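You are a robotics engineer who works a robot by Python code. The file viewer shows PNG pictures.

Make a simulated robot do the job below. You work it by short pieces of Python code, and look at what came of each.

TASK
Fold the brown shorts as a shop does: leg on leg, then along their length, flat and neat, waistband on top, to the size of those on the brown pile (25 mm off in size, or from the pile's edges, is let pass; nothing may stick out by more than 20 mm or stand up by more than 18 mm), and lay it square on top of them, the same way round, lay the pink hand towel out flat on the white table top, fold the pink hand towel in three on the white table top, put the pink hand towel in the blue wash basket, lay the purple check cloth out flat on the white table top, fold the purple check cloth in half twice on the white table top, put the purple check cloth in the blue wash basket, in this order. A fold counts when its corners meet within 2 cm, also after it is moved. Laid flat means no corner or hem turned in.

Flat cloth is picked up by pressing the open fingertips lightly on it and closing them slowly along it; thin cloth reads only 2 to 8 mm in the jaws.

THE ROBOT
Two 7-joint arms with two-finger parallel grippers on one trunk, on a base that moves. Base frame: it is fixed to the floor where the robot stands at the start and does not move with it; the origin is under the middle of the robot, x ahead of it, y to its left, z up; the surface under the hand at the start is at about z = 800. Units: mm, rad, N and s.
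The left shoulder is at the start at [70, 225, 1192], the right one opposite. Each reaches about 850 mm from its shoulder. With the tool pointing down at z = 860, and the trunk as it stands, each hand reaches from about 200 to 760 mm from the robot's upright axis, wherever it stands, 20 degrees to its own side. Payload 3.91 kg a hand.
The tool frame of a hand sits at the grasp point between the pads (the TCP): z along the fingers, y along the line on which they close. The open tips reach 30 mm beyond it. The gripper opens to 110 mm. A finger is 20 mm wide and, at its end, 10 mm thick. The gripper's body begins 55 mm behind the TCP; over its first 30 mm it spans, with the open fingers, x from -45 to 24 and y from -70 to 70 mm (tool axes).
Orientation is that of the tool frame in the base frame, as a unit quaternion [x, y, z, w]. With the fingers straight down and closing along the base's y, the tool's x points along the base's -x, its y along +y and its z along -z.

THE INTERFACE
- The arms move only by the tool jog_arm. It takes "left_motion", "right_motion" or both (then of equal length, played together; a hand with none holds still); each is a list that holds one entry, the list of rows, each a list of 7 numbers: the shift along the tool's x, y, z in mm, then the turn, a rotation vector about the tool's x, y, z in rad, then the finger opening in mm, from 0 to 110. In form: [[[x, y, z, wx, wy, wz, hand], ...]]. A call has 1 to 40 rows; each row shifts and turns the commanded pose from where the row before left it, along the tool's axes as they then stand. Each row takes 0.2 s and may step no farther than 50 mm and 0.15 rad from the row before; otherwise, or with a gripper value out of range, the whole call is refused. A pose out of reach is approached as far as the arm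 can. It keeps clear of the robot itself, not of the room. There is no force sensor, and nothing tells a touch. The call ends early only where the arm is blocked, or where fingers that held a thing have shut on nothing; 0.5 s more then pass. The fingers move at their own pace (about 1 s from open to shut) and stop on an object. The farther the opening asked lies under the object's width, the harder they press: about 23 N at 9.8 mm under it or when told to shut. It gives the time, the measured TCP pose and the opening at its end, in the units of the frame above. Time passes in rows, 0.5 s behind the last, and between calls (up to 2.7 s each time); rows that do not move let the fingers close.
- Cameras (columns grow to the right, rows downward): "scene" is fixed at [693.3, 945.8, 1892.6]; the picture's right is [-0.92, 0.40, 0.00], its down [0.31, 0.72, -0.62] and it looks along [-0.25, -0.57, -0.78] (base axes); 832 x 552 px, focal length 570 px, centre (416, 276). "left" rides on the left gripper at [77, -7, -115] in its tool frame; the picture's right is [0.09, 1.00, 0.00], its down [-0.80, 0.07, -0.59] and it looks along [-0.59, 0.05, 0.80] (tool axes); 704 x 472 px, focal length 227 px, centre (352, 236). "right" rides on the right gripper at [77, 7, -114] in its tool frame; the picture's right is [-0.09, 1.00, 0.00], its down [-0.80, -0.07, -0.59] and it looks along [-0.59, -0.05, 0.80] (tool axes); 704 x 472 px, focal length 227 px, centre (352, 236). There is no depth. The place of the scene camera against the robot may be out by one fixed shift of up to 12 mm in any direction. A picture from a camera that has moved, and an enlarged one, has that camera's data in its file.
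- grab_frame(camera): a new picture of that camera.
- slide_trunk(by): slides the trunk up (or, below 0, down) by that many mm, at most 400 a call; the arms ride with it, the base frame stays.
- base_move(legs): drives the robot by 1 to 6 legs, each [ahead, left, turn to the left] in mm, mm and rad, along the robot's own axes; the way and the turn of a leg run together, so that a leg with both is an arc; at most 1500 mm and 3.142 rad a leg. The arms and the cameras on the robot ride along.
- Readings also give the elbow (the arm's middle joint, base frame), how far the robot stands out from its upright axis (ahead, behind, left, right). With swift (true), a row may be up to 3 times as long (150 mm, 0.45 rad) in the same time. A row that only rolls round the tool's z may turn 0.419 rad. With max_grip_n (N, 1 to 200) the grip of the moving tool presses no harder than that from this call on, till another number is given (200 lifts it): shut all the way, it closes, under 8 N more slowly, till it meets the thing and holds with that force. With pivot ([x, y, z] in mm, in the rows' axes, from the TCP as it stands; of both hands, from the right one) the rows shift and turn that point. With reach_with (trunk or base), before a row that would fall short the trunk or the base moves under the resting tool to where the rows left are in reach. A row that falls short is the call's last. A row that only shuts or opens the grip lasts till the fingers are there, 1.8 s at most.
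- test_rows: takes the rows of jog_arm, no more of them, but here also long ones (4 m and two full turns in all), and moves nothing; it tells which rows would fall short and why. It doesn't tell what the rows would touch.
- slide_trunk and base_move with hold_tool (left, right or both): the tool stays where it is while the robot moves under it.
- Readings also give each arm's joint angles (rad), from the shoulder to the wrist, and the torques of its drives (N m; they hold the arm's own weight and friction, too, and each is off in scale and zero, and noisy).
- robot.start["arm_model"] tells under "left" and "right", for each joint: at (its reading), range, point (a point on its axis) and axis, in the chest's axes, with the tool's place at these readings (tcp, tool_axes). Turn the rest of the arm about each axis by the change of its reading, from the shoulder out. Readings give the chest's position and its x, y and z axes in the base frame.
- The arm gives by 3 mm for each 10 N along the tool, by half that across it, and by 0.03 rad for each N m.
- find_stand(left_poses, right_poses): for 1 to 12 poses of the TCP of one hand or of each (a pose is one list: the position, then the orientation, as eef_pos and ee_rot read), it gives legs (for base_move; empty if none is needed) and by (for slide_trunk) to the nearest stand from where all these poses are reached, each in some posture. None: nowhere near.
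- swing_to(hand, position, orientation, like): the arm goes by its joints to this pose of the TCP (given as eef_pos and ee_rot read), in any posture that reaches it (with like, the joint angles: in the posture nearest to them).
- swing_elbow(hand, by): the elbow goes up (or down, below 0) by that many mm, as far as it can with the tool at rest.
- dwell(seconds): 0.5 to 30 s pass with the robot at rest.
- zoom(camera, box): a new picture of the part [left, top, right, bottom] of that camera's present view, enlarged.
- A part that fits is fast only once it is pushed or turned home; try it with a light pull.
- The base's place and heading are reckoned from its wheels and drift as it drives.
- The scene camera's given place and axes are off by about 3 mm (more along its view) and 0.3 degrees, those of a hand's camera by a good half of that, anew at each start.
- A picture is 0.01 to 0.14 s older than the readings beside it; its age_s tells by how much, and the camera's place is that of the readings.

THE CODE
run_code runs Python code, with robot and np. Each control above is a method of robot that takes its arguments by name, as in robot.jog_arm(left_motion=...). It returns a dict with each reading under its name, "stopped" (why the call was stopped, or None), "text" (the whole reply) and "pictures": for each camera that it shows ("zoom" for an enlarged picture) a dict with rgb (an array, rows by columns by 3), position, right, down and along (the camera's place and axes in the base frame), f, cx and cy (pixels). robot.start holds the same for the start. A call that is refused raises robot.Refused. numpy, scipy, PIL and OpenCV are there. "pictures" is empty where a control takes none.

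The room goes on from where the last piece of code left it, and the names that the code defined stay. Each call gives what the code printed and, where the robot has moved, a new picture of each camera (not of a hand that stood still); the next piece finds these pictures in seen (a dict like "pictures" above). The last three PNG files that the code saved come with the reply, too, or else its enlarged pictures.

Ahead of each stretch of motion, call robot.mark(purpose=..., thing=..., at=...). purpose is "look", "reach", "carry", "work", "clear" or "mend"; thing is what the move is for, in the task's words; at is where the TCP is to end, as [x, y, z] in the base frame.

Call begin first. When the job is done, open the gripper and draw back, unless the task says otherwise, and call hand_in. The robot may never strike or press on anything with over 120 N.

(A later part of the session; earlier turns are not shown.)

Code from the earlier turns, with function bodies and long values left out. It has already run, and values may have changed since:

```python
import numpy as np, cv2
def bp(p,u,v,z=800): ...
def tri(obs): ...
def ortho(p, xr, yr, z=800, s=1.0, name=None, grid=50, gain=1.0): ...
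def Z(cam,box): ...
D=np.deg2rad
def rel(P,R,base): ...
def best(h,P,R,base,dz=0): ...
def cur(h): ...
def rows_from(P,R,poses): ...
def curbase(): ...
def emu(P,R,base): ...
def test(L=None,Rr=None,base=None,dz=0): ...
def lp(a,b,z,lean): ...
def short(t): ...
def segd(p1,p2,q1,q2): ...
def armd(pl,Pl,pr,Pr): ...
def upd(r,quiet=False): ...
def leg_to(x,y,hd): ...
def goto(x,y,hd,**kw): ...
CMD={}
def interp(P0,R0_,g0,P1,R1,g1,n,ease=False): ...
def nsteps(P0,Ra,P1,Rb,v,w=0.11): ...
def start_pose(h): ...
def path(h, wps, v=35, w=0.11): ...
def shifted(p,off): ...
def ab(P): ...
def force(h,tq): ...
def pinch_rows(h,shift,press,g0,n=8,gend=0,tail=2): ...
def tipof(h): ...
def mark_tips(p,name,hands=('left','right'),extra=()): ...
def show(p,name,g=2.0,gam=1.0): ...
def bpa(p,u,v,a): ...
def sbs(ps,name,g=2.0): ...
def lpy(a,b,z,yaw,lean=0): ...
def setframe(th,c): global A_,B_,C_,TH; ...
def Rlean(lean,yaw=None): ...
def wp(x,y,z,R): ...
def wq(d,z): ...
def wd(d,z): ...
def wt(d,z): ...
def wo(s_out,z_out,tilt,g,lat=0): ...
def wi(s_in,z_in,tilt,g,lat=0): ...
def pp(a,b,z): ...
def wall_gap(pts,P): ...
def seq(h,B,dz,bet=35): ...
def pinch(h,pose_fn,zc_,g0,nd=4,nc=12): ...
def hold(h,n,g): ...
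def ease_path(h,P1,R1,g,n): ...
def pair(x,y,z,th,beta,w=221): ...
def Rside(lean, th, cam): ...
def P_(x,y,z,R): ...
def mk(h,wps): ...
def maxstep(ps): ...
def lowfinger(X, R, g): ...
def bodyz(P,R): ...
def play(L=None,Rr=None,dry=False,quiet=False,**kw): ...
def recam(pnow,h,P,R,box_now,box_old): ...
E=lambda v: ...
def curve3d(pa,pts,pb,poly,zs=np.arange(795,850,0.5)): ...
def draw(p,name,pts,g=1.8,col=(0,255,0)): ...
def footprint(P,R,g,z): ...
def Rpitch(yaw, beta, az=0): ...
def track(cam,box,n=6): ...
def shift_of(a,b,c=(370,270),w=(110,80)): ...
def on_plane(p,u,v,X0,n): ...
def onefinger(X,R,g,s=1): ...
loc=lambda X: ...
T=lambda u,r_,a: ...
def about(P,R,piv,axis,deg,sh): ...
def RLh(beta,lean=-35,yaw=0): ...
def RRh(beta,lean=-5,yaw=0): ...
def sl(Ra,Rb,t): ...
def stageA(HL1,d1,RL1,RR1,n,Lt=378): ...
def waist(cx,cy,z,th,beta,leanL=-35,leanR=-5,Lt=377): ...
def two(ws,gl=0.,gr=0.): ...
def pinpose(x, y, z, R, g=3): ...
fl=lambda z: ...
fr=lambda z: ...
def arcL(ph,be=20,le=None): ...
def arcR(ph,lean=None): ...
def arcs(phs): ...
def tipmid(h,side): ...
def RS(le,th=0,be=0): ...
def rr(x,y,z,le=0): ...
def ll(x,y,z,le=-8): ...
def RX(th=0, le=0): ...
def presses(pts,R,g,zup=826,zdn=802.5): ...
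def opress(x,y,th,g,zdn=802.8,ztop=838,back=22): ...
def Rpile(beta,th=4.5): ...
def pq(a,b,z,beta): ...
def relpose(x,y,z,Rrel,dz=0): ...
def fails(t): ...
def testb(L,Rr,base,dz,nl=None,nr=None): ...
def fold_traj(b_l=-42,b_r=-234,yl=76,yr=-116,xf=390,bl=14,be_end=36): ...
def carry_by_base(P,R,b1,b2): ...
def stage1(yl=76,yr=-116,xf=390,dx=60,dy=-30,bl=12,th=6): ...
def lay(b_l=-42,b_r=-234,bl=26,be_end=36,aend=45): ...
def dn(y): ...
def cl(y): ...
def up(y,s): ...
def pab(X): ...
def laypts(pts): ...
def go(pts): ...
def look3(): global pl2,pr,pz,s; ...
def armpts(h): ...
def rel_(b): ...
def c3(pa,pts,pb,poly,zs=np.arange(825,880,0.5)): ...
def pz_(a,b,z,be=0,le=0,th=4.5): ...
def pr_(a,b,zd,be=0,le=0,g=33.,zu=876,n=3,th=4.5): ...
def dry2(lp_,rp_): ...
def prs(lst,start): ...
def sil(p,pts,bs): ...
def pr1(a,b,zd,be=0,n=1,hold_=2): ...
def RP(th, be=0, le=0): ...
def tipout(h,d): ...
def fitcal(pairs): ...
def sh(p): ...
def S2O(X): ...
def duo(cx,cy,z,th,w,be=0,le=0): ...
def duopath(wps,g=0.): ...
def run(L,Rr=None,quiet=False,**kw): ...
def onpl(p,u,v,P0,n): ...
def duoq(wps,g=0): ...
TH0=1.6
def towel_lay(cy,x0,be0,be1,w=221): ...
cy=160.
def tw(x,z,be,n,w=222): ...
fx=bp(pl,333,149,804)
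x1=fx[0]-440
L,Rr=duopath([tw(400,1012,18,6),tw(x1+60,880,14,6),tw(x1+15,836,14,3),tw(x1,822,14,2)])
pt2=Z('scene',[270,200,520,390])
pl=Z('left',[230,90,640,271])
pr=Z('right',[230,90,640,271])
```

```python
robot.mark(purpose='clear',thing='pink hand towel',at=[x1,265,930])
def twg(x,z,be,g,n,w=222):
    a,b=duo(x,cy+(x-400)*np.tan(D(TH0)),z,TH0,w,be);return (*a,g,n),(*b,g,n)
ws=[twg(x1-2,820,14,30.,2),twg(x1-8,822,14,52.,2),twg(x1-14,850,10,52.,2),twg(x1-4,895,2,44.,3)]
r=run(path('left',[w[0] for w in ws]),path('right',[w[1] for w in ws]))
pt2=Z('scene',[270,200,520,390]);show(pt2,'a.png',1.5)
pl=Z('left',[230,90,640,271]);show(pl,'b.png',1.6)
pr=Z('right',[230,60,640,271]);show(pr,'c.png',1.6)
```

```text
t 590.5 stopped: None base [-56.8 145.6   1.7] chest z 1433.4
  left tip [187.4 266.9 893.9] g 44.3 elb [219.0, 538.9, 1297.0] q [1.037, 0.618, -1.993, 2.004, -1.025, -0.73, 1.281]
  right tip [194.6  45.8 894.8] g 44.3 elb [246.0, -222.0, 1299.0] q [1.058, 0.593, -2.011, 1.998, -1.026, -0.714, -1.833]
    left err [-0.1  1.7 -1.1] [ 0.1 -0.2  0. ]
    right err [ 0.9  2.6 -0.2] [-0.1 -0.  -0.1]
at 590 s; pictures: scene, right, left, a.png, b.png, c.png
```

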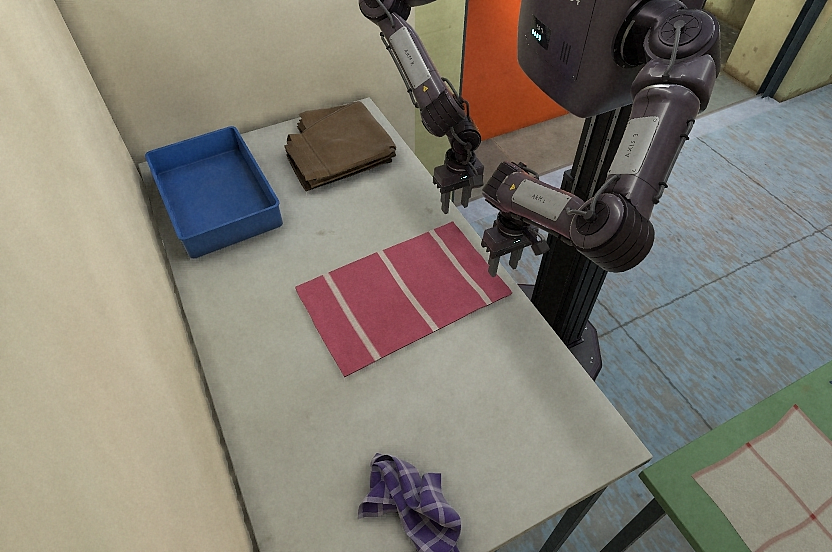

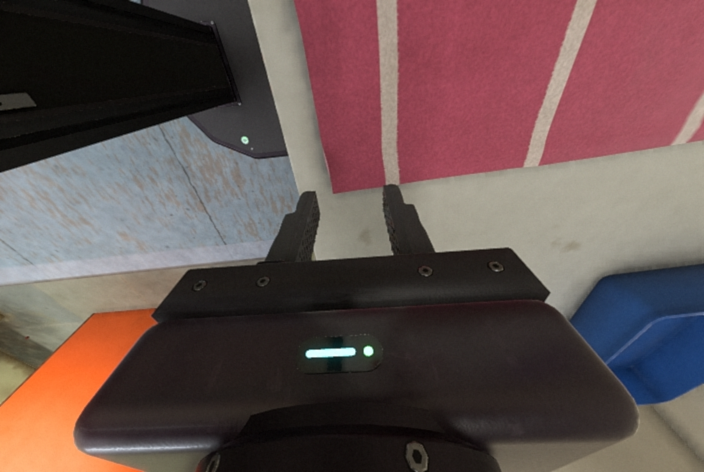

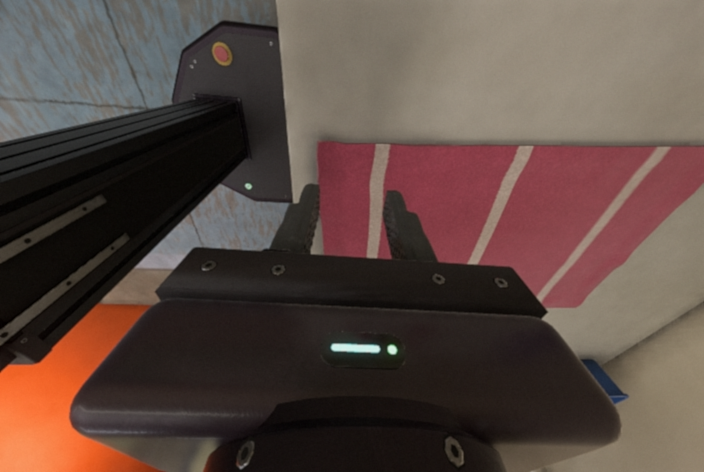

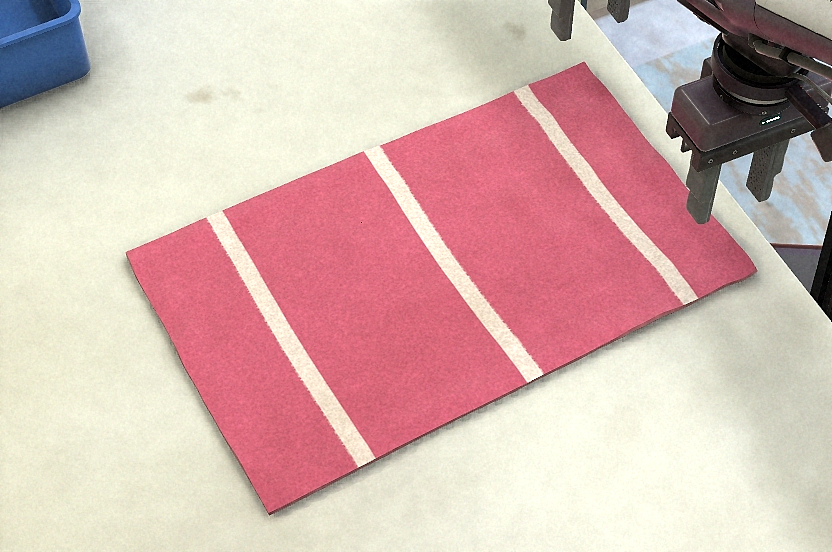

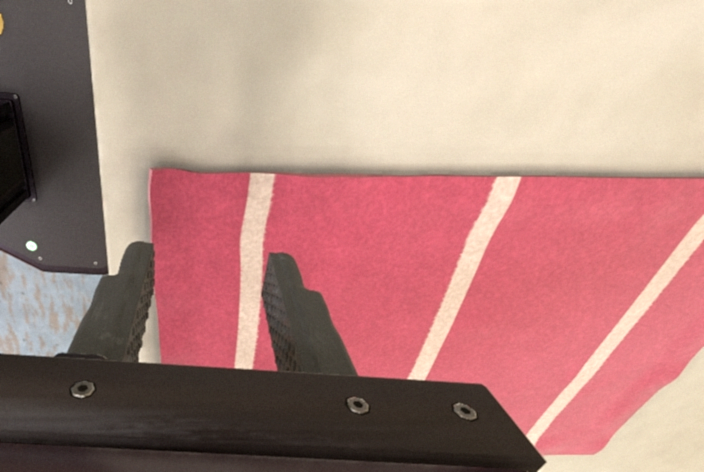

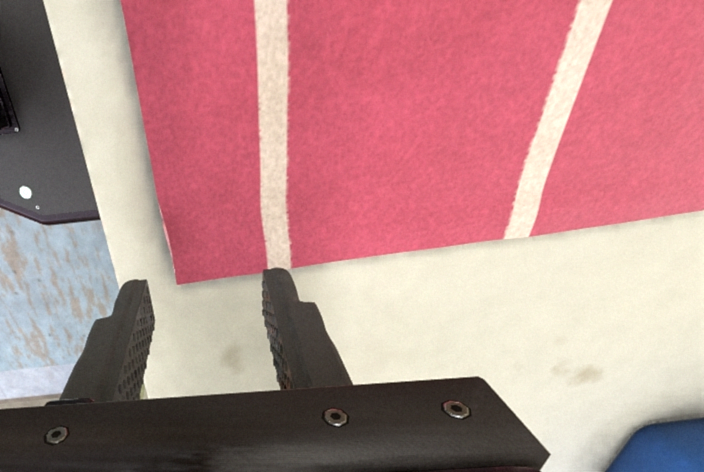

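```python
zt=804.5
prs_=[(bp(pt2,756,270,806),bp(pl,151,170,806)),(bp(pt2,584,62,806),bp(pr,176,284,806)),
      (bp(pt2,697,299,zt),bp(pl,250,173,zt)),(bp(pt2,543,375,zt),bp(pl,497,177,zt)),(bp(pt2,529,85,zt),bp(pr,267,270,zt)),(bp(pt2,380,145,zt),bp(pr,505,239,zt))]
fitcal(prs_)
st=sh(pt2)
TC=dict(NL=bp(st,756,270,806),NR=bp(st,584,62,805),FR=bp(st,126,251,zt),FL=bp(st,268,512,zt))
for k,v in TC.items():print(k,v.round(1))
for a,b in (('NL','FL'),('NR','FR'),('NL','NR'),('FL','FR')):
    d=TC[b]-TC[a];print(a,b,np.linalg.norm(d).round(1),np.rad2deg(np.arctan2(d[1],d[0])).round(1))
print(bp(pl,598,453,zt),bp(pl,97,100,800))
ortho(st,(120,660),(-20,340),zt,1.6,'a.png',gain=1.3);None
```

```text
turn -1.14 res [[-0.2, 1.0], [-1.2, -0.1], [-1.4, 0.3], [0.3, -0.5], [1.1, 0.5], [1.4, -1.2]]
NL [154.5 282.2 806. ]
NR [175.3  11.2 805. ]
FR [619.   47.  804.5]
FL [595.5 325.1 804.5]
NL FL 443.1 5.6
NR FR 445.2 4.6
NL NR 271.9 -85.6
FL FR 279.1 -85.2
[622.39  50.44 804.5 ] [124.77 313.83 800.  ]
at 590 s; pictures: a.png
```

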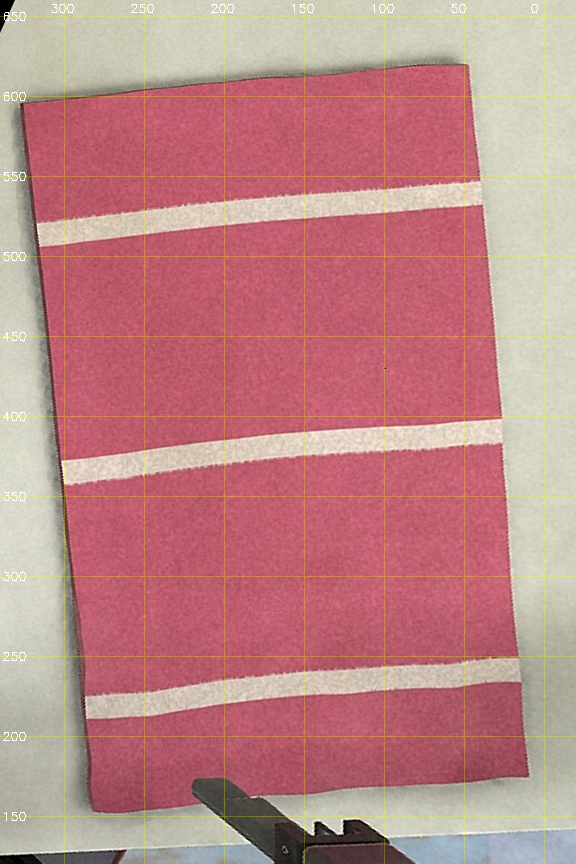

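```python
def tframe():
    global TO,TA,TB,TTH
    d=(TC['FL']+TC['FR']-TC['NL']-TC['NR'])/2;TTH=np.rad2deg(np.arctan2(d[1],d[0]));TA=np.array([np.cos(D(TTH)),np.sin(D(TTH))]);TB=np.array([-TA[1],TA[0]]);TO=((TC['NL']+TC['NR'])/2)[:2]
tframe()
def tsb(X): d=np.asarray(X)[:2]-TO;return np.array([d@TA,d@TB]).round(1)
print(TTH,{k:tsb(v) for k,v in TC.items()})
def tp(s_,b,z,be=0): p=TO+s_*TA+b*TB;return P_(p[0],p[1],z,RP(TTH,be))
f1=[(17,812,3),(17,802,3),(45,845,0),(125,885,-8),(205,868,-18),(250,818,-26)]
f2=[(412,840,-2),(412,802,-2),(385,850,4),(300,890,10),(225,872,18),(183,825,25)]
for dz in (0,-130,-170,-200):
    print(dz,fails(test([(*tp(a,123,z,b),20) for a,z,b in f1],[(*tp(a,-123,z,b),20) for a,z,b in f1],dz=dz)),
      fails(test([(*tp(a,123,z,b),20) for a,z,b in f2],[(*tp(a,-123,z,b),20) for a,z,b in f2],dz=dz)))
```

```text
5.087900346161266 {'NL': array([  1.7, 135.9]), 'NR': array([  -1.7, -135.9]), 'FR': array([ 443.5, -139.5]), 'FL': array([444.7, 139.5])}
0 {'left': ('6', 'joint 3 at its end (1 is at the shoulder)', '16.0'), 'right': ('6', 'joint 3 at its end (1 is at the shoulder)', '29.0')} {'left': ('1, 2, 3', 'the arm is stretched', '21.0'), 'right': ('1, 2, 3', 'joint 3 at its end (1 is at the shoulder)', '61.0')}
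-130 {} {'right': ('1, 2', 'joint 3 at its end (1 is at the shoulder)', '7.0')}
-170 {} {'right': ('2', 'joint 3 at its end (1 is at the shoulder)', '10.0')}
-200 {} {}
at 590 s; pictures: scene
```

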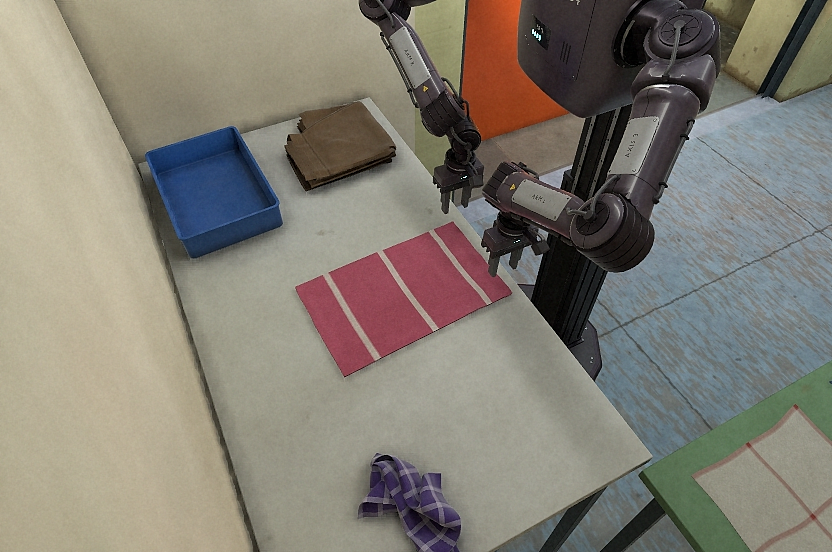

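```python
robot.mark(purpose='reach',thing='pink hand towel',at=list(tp(17,123,802,3)[0]))
upd(robot.slide_trunk(by=-195,hold_tool='both'),True);CMD.clear()
def pinchw(pose,g0=38.,zc=801.5,n0=3,nc=7):
    return [(*pose(814),g0,n0),(*pose(zc),g0,2),(*pose(zc),g0,1),(*pose(zc),8.,nc),(*pose(zc+.5),0.,1),(*pose(zc+.5),0.,2)]
L=path('left',pinchw(lambda z:tp(18.5,121,z,3)));Rr=path('right',pinchw(lambda z:tp(15.5,-124,z,3)))
r=run(L,Rr)
pl=Z('left',[270,130,430,237]);show(pl,'a.png',1.8)
pr=Z('right',[270,130,430,237]);show(pr,'b.png',1.8)
pt2=Z('scene',[270,200,520,390]);show(pt2,'c.png',1.5)
```

```text
t 598.9 stopped: None base [-56.8 145.6   1.7] chest z 1238.0
  left tip [172.4 268.3 802.8] g 5.8 elb [272.0, 513.0, 1195.0] q [1.45, 0.508, -2.129, 2.346, -1.194, -0.552, 1.838]
  right tip [191.9  24.2 803. ] g 6.8 elb [279.0, -226.0, 1205.0] q [1.484, 0.607, -2.157, 2.353, -1.138, -0.548, -1.55]
    left err [-0.2 -0.6  0.8] [0.1 0.  0. ]
    right err [ 0.4 -0.4  0.9] [ 0.1 -0.3  0.3]
at 599 s; pictures: scene, right, left, a.png, b.png, c.png
```

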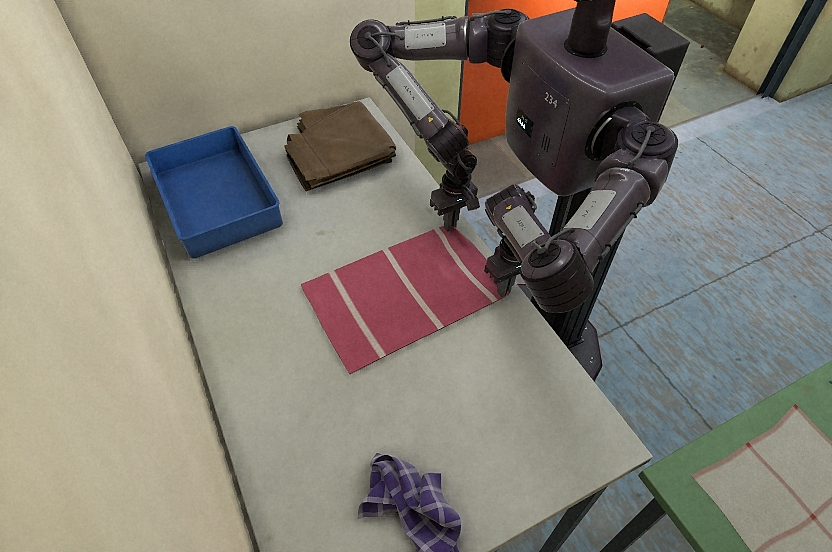

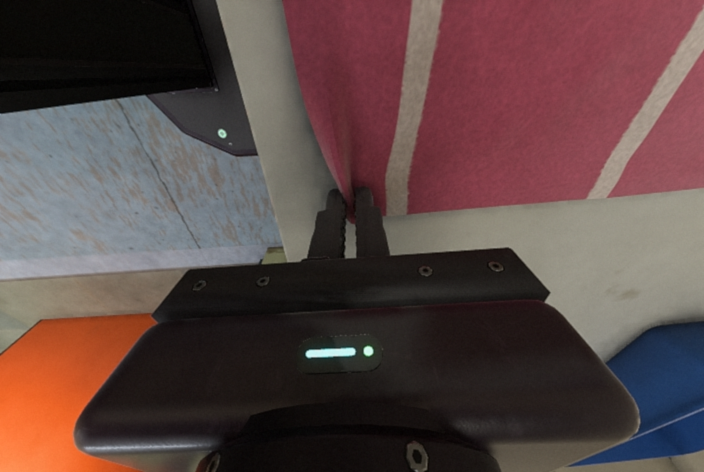

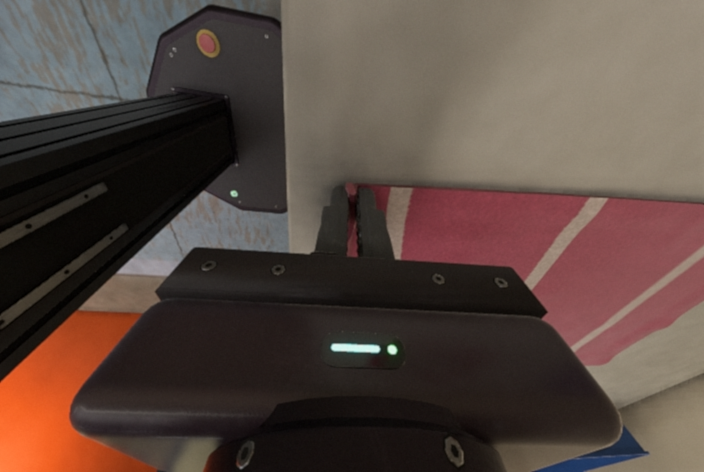

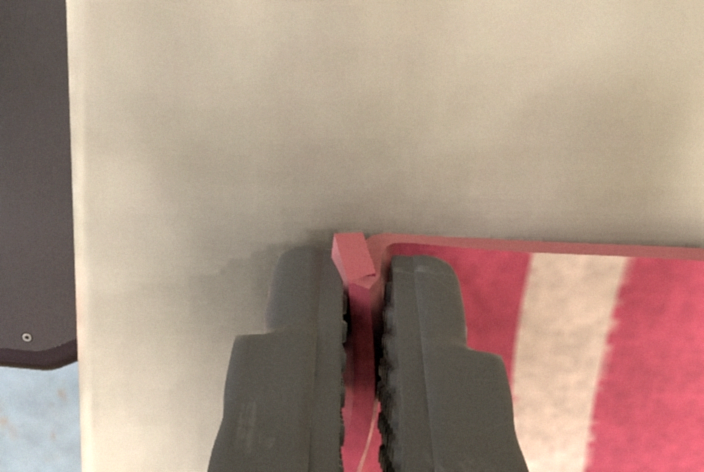

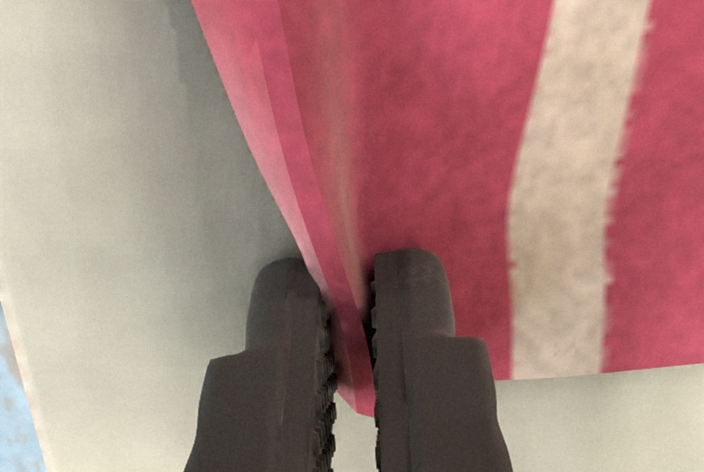

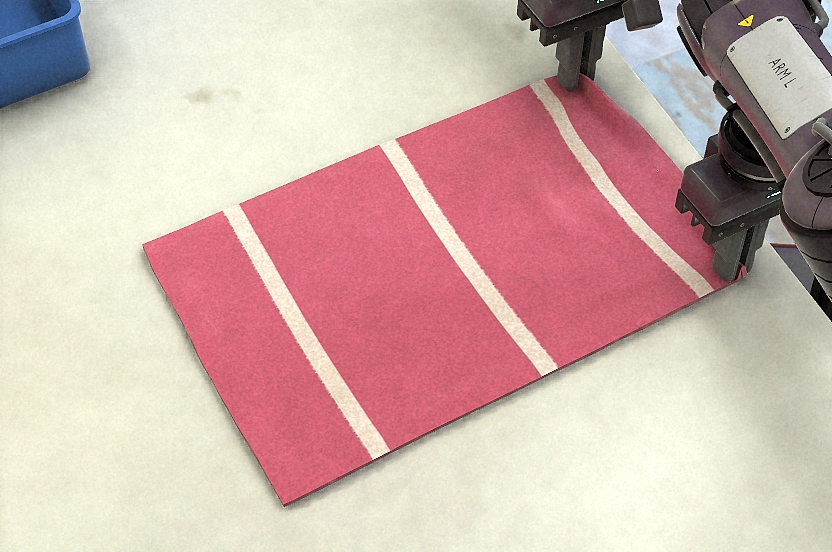

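```python
st=sh(pt2);FRn=bp(st,143,245,zt);FLn=bp(st,284,503,zt);print(tsb(FRn),tsb(FLn))
sh0=(tsb(FRn)[0]+tsb(FLn)[0])/2-444;print(sh0)
TO=TO+TA*sh0
bl,br=122.,-123.
def fpath(pts,bl,br,g=0.): return path('left',[(*tp(a,bl,z,be),g,n) for a,z,be,n in pts]),path('right',[(*tp(a,br,z,be),g,n) for a,z,be,n in pts])
L,Rr=fpath([(36,815,3,1),(62,852,0,2),(130,888,-8,3),(200,874,-18,3),(240,840,-24,2),(254,822,-27,2)],bl,br)
robot.mark(purpose='work',thing='pink hand towel',at=list(L[-1][0]))
r=run(L,Rr)
pl=Z('left',[130,100,570,270]);show(pl,'a.png',1.8)
pr=Z('right',[130,100,570,270]);show(pr,'b.png',1.8)
pt2=Z('scene',[270,200,520,390]);show(pt2,'c.png',1.5)
```

```text
[ 428.8 -138.4] [431.2 138.6]
-14.0
t 602.7 stopped: None base [-56.8 145.6   1.7] chest z 1238.1
  left tip [393.4 289.4 821.7] g 4.3 elb [302.0, 440.0, 1230.0] q [1.58, 0.246, -2.157, 1.162, -1.311, 0.62, 0.92]
  right tip [414.8  45.5 821.4] g 4.3 elb [321.0, -79.0, 1236.0] q [1.606, 0.091, -2.29, 1.044, -1.279, 0.74, -2.327]
    left err [ 0.2  0.  -0.3] [-0.2 -0.1 -0. ]
    right err [-0.   0.1 -0.6] [-0.2  0.1  0.2]
at 603 s; pictures: scene, right, left, a.png, b.png, c.png
```

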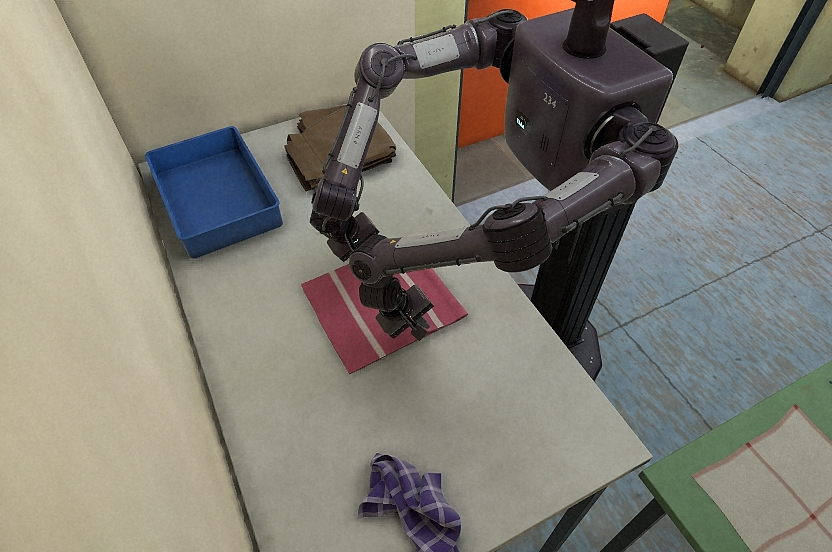

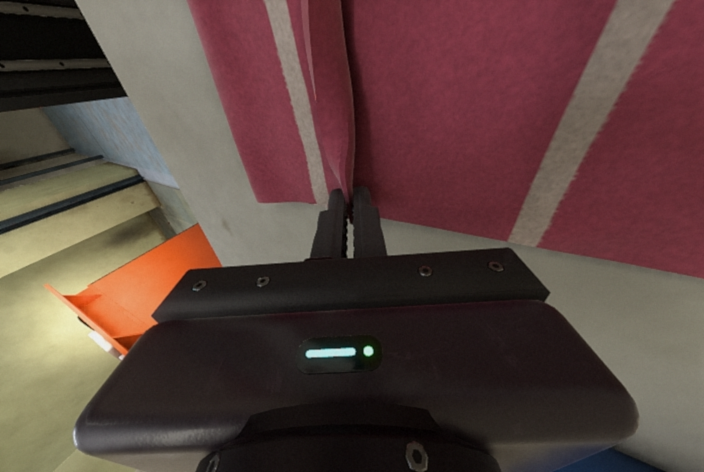

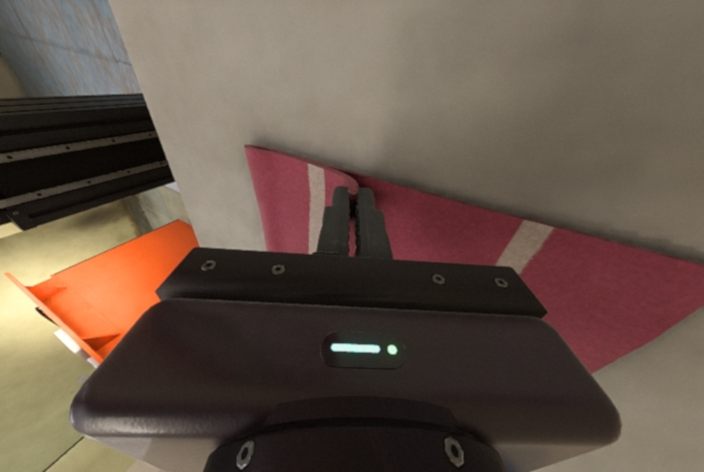

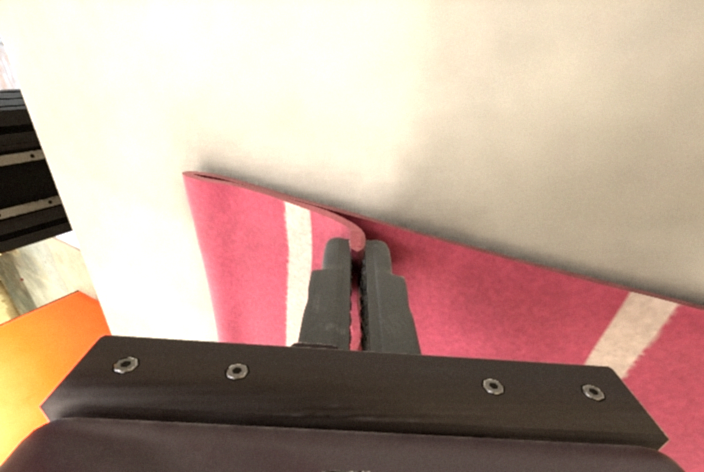

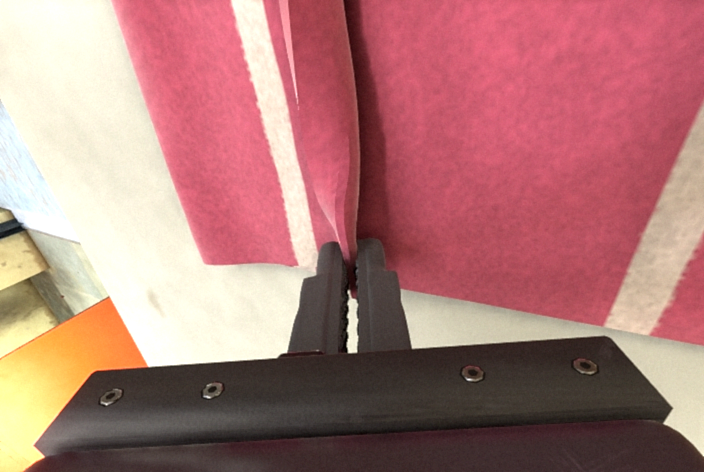

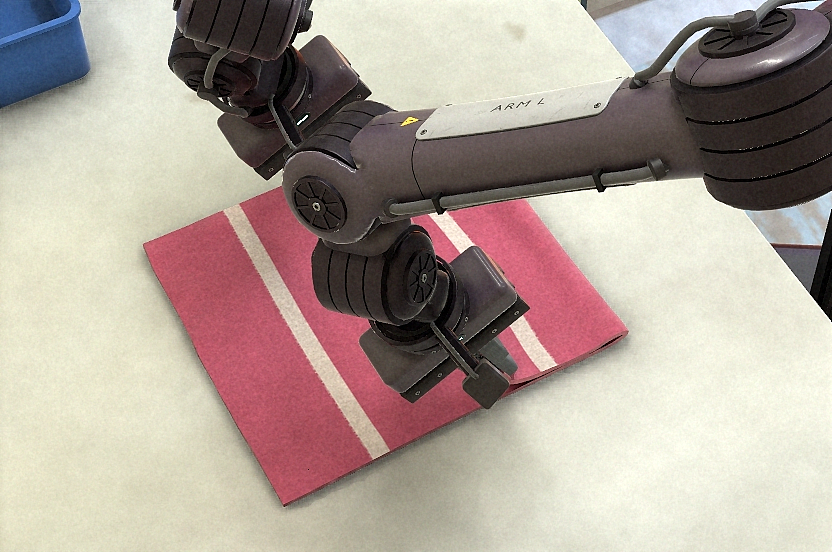

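```python
print('apex',tsb(bp(pl,184,174,806)),tsb(bp(pr,203,263,806)))
print('stripe L',tsb(bp(pl,285,203,811)),tsb(bp(pl,311,210,812)),'R',tsb(bp(pr,298,266,811)),tsb(bp(pr,316,262,812)))
print('base edge L',tsb(bp(pl,630,291,zt)),'R',tsb(bp(pr,606,327,zt)),tsb(bp(pr,400,291,zt)))
```

```text
apex [134.5 134.6] [ 130.8 -150.6]
stripe L [207.3 136.5] [222.9 137.1] R [ 213.9 -136.1] [ 226.8 -131.1]
base edge L [356.7 137. ] R [ 356.4 -142.6] [ 269.4 -144.2]
at 603 s; pictures: none, as the robot has not moved
```

```python
st=sh(pt2)
for n,a,b in [('apex',(628,332),(184,174)),('stripe near',(557,364),(285,203)),('stripe far',(540,371),(311,210))]:
    X,e=tri([(st,*a),(pl,*b)]);print(n,tsb(X),X[2].round(1),e)
print([tsb(bp(st,*q,811)) for q in [(527,199),(580,270),(628,332),(453,212),(432,214)]])
```

```text
apex [143.3 138.6] 812.7 [np.float64(1.0), np.float64(1.0)]
stripe near [207.8 136.9] 811.5 [np.float64(0.2), np.float64(0.2)]
stripe far [223.7 137.5] 813.5 [np.float64(0.2), np.float64(0.2)]
[array([142.7, -18.5]), array([143.4,  67.5]), array([142.9, 138.7]), array([204. , -37.1]), array([220.4, -43.9])]
at 603 s; pictures: none, as the robot has not moved
```

```python
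def rel1(b,s2): return [(*tp(255,b,822,-27),30.,2),(*tp(266,b,829,-27),40.,1),(*tp(292,b,856,-22),40.,2),(*tp(380,b,866,-10),38.,3),(*tp(s2,b,840,-3),38.,3)]
L=path('left',rel1(bl+1,428));Rr=path('right',rel1(br-1,426))
robot.mark(purpose='reach',thing='pink hand towel',at=list(tp(428,124,802,-3)[0]))
r=run(L,Rr)
pl=Z('left',[0,100,440,270]);show(pl,'a.png',1.6)
pr=Z('right',[0,100,440,270]);show(pr,'b.png',1.6)
pt2=Z('scene',[270,200,520,390]);show(pt2,'c.png',1.5)
```

```text
t 611.3 stopped: None base [-56.8 145.6   1.7] chest z 1235.4
  left tip [566.1 305.4 839.1] g 37.1 elb [308.0, 391.0, 1234.0] q [1.609, 0.08, -2.269, 0.75, -1.117, 0.555, 0.831]
  right tip [588.3  60.4 839.3] g 37.1 elb [316.0, -21.0, 1219.0] q [1.569, -0.112, -2.457, 0.538, -1.052, 0.759, -2.368]
    left err [-0.2 -0.4 -0.9] [-0.4  0.1 -0.1]
    right err [ 2.1  0.7 -0.7] [-0.1 -0.   0.3]
at 611 s; pictures: scene, right, left, a.png, b.png, c.png
```

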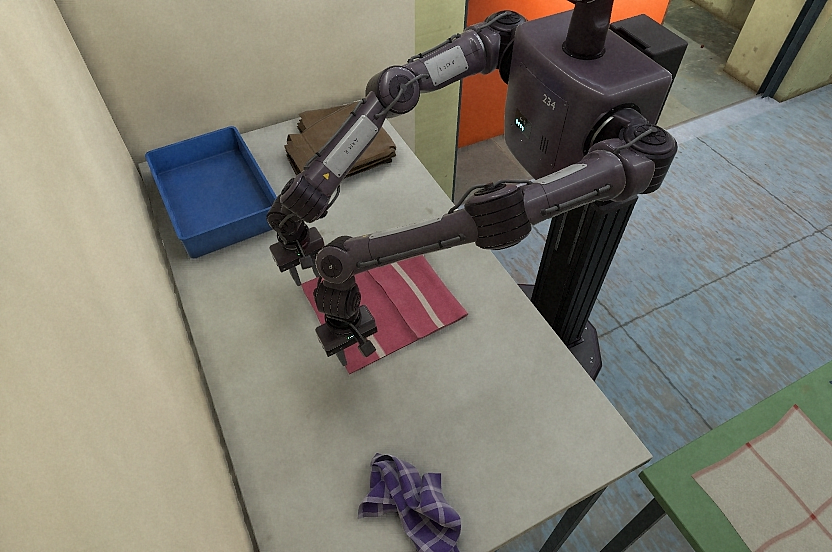

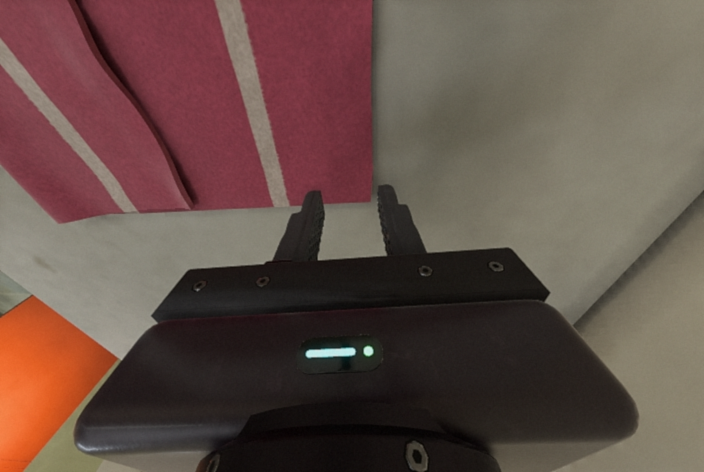

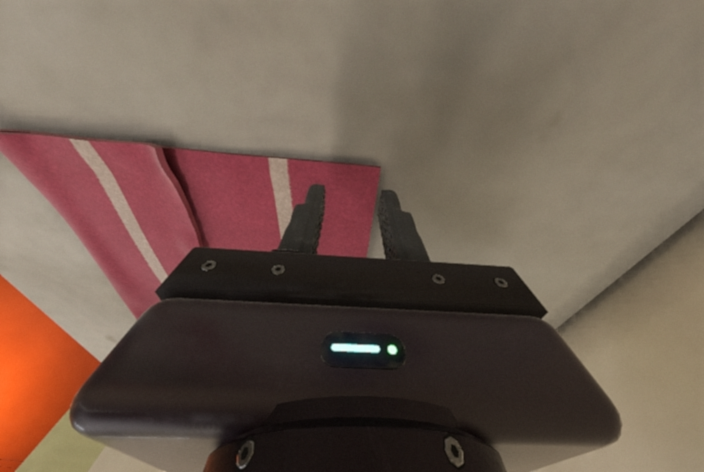

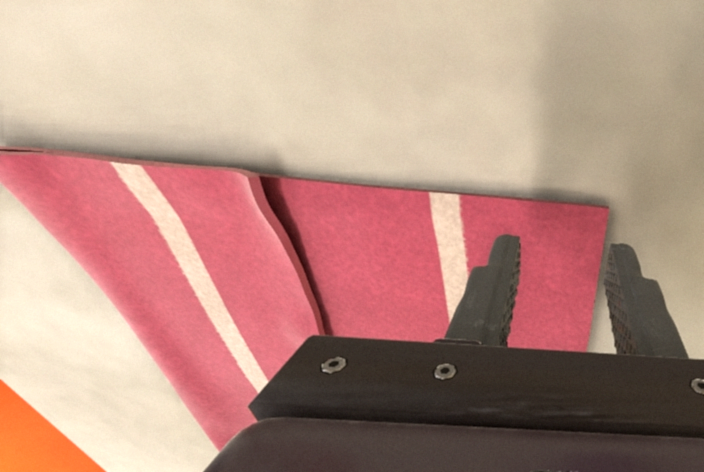

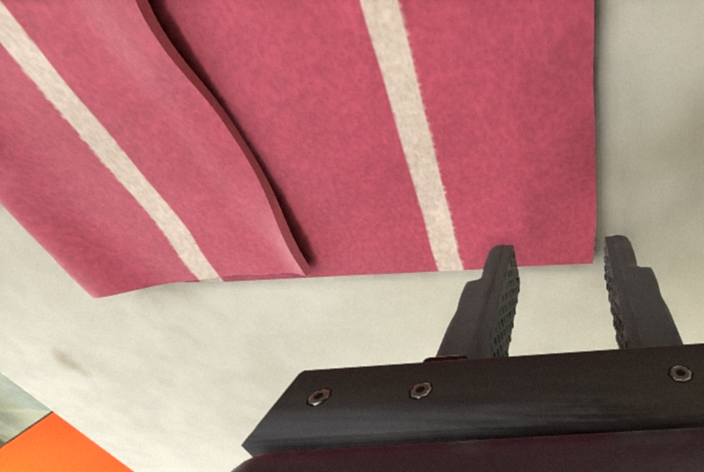

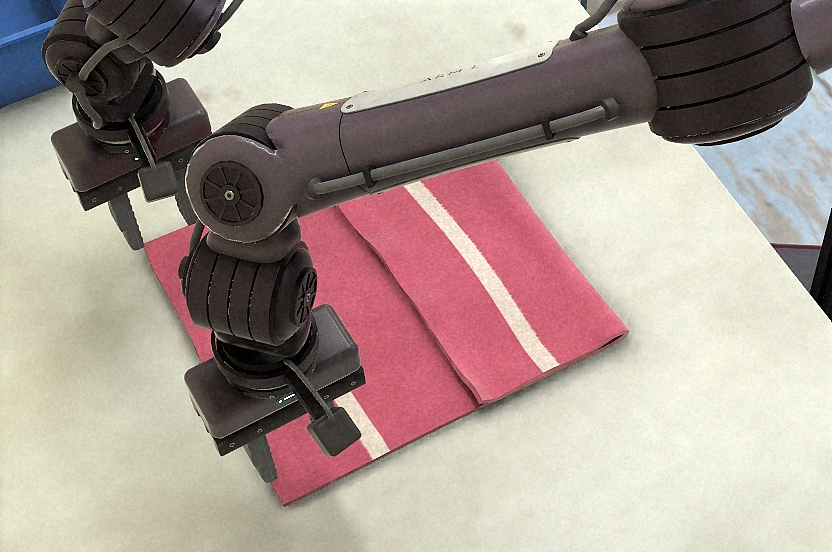

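```python
st=sh(pt2)
X,e=tri([(st,481,403),(pl,250,176)]);print('flap L',tsb(X),X[2],e)
print('flap R',tsb(bp(pr,305,273,811)),'mid',[tsb(bp(st,*q,811)) for q in [(340,205),(385,262),(430,330)]])
cl_=tsb(bp(pl,608,208,zt));cr_=tsb(bp(pr,594,263,zt));print(cl_,cr_)
bl,br=cl_[1]-14,cr_[1]+14
L=path('left',pinchw(lambda z:tp(cl_[0]-16.5,bl,z,-3),n0=2));Rr=path('right',pinchw(lambda z:tp(cr_[0]-16.5-1.5,br,z,-3),n0=2))
robot.mark(purpose='reach',thing='pink hand towel',at=list(L[-1][0]))
r=run(L,Rr)
pl=Z('left',[270,130,430,237]);show(pl,'a.png',1.8)
pr=Z('right',[270,130,430,237]);show(pr,'b.png',1.8)
pt2=Z('scene',[270,200,520,390]);show(pt2,'c.png',1.5)
```

```text
flap L [279.2 141.8] 818.7214414712591 [np.float64(1.0), np.float64(1.0)]
flap R [ 279.1 -136.1] mid [array([283.1, -90.8]), array([278.1, -18.6]), array([278.6,  59.3])]
[445.9 138.3] [ 442.9 -142.4]
t 622.5 stopped: None base [-56.8 145.6   1.7] chest z 1238.2
  left tip [567.4 306.2 803.4] g 5.0 elb [307.0, 375.0, 1206.0] q [1.508, 0.023, -2.313, 0.614, -1.063, 0.579, 0.808]
  right tip [585.9  56.1 802.8] g 5.0 elb [310.0, -12.0, 1188.0] q [1.456, -0.147, -2.519, 0.417, -0.99, 0.785, -2.354]
    left err [-0.2 -0.9  1.4] [-0.4 -0.  -0.2]
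    right err [0.3 0.8 0.8] [ 0.1 -0.1 -0.1]
at 623 s; pictures: scene, right, left, a.png, b.png, c.png
```

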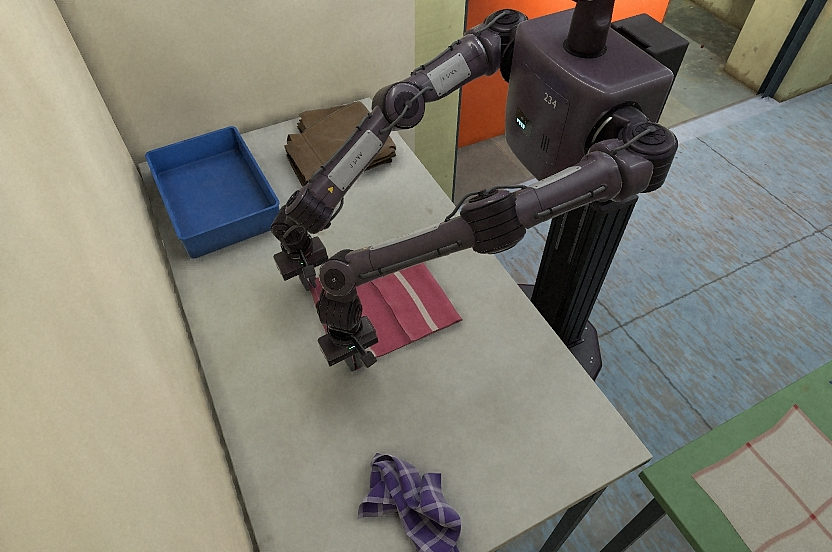

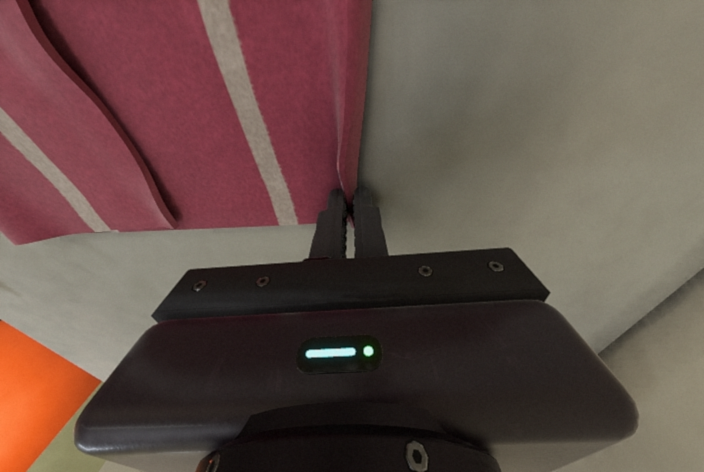

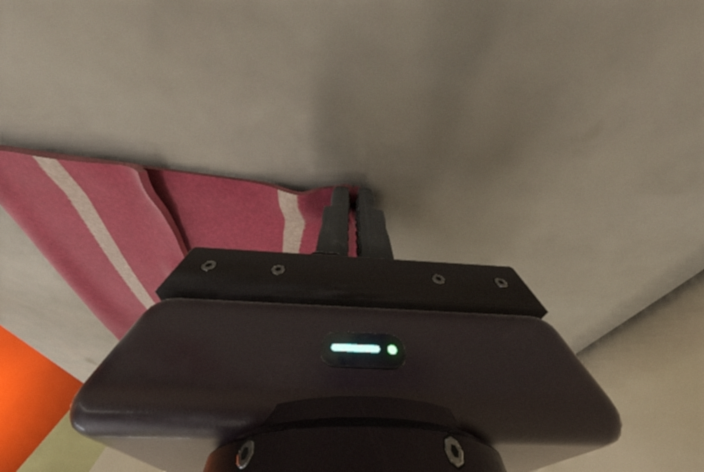

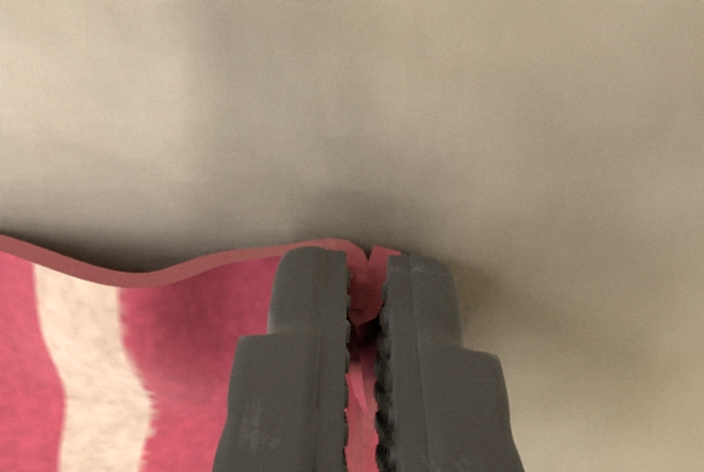

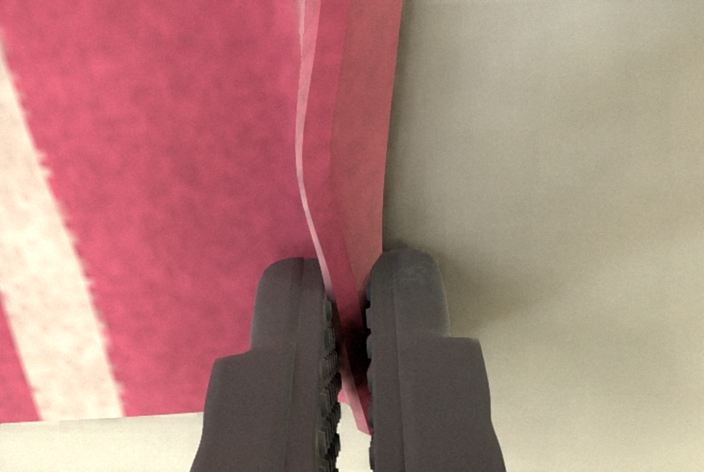

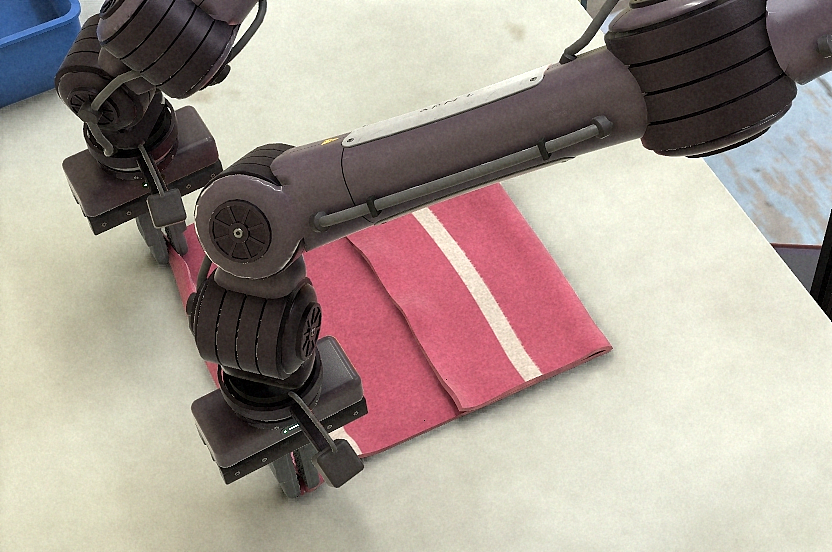

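```python
st=sh(pt2)
ap=[tsb(bp(st,*q,811)) for q in [(611,348),(555,262),(500,183)]];print('apex',ap,'flap',tsb(bp(st,461,411,817)),tsb(bp(st,347,238,811)))
prf=robot.grab_frame(camera='right')['pictures']['right']
print('R',tsb(bp(prf,15,244,811)),tsb(bp(prf,174,228,811)),tsb(bp(prf,277,224,zt)))
k=(ap[0][0]-ap[2][0])/(ap[0][1]-ap[2][1]);sa=lambda b:ap[0][0]+k*(b-ap[0][1]);print(k,sa(124),sa(-128))
eL=sa(124)+5+29;eR=sa(-128)+5+26
def f2(b,e,db): return [(*tp(420,b,816,-2),0.,1),(*tp(400,b,852,2),0.,2),(*tp(330,b+db/2,893,10),0.,3),(*tp(e+55,b+db,880,18),0.,3),(*tp(e+16,b+db,848,24),0.,2),(*tp(e+3,b+db,830,27),0.,2)]
L=path('left',f2(bl,eL,0));Rr=path('right',f2(br,eR,0))
robot.mark(purpose='work',thing='pink hand towel',at=list(L[-1][0]))
r=run(L,Rr)
pl=Z('left',[200,100,640,270]);show(pl,'a.png',1.6)
pr=Z('right',[200,100,640,270]);show(pr,'b.png',1.6)
pt2=Z('scene',[330,230,500,360]);show(pt2,'c.png',1.5)
```

```text
apex [array([162.8, 145. ]), array([156.9,  50.4]), array([153.7, -45. ])] flap [295.9 140.6] [293.9 -56.3]
R [ 137.3 -144.2] [ 288.9 -136.2] [ 367.2 -141.4]
0.047894736842105386 161.7942105263158 149.72473684210524
t 625.6 stopped: None base [-56.8 145.6   1.7] chest z 1237.6
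  left tip [336.3 286.1 830.7] g 4.3 elb [269.0, 523.0, 1244.0] q [1.639, 0.545, -2.204, 2.21, -1.066, -0.766, 1.642]
  right tip [344.9  32.9 829.7] g 4.3 elb [280.0, -227.0, 1249.0] q [1.662, 0.607, -2.244, 2.227, -0.929, -0.766, -1.742]
    left err [-1.6 -0.7  0.7] [-0.3  0.1  0. ]
    right err [-0.4 -1.1 -0.2] [0.2 0.2 0.1]
at 626 s; pictures: scene, right, left, a.png, b.png, c.png
```

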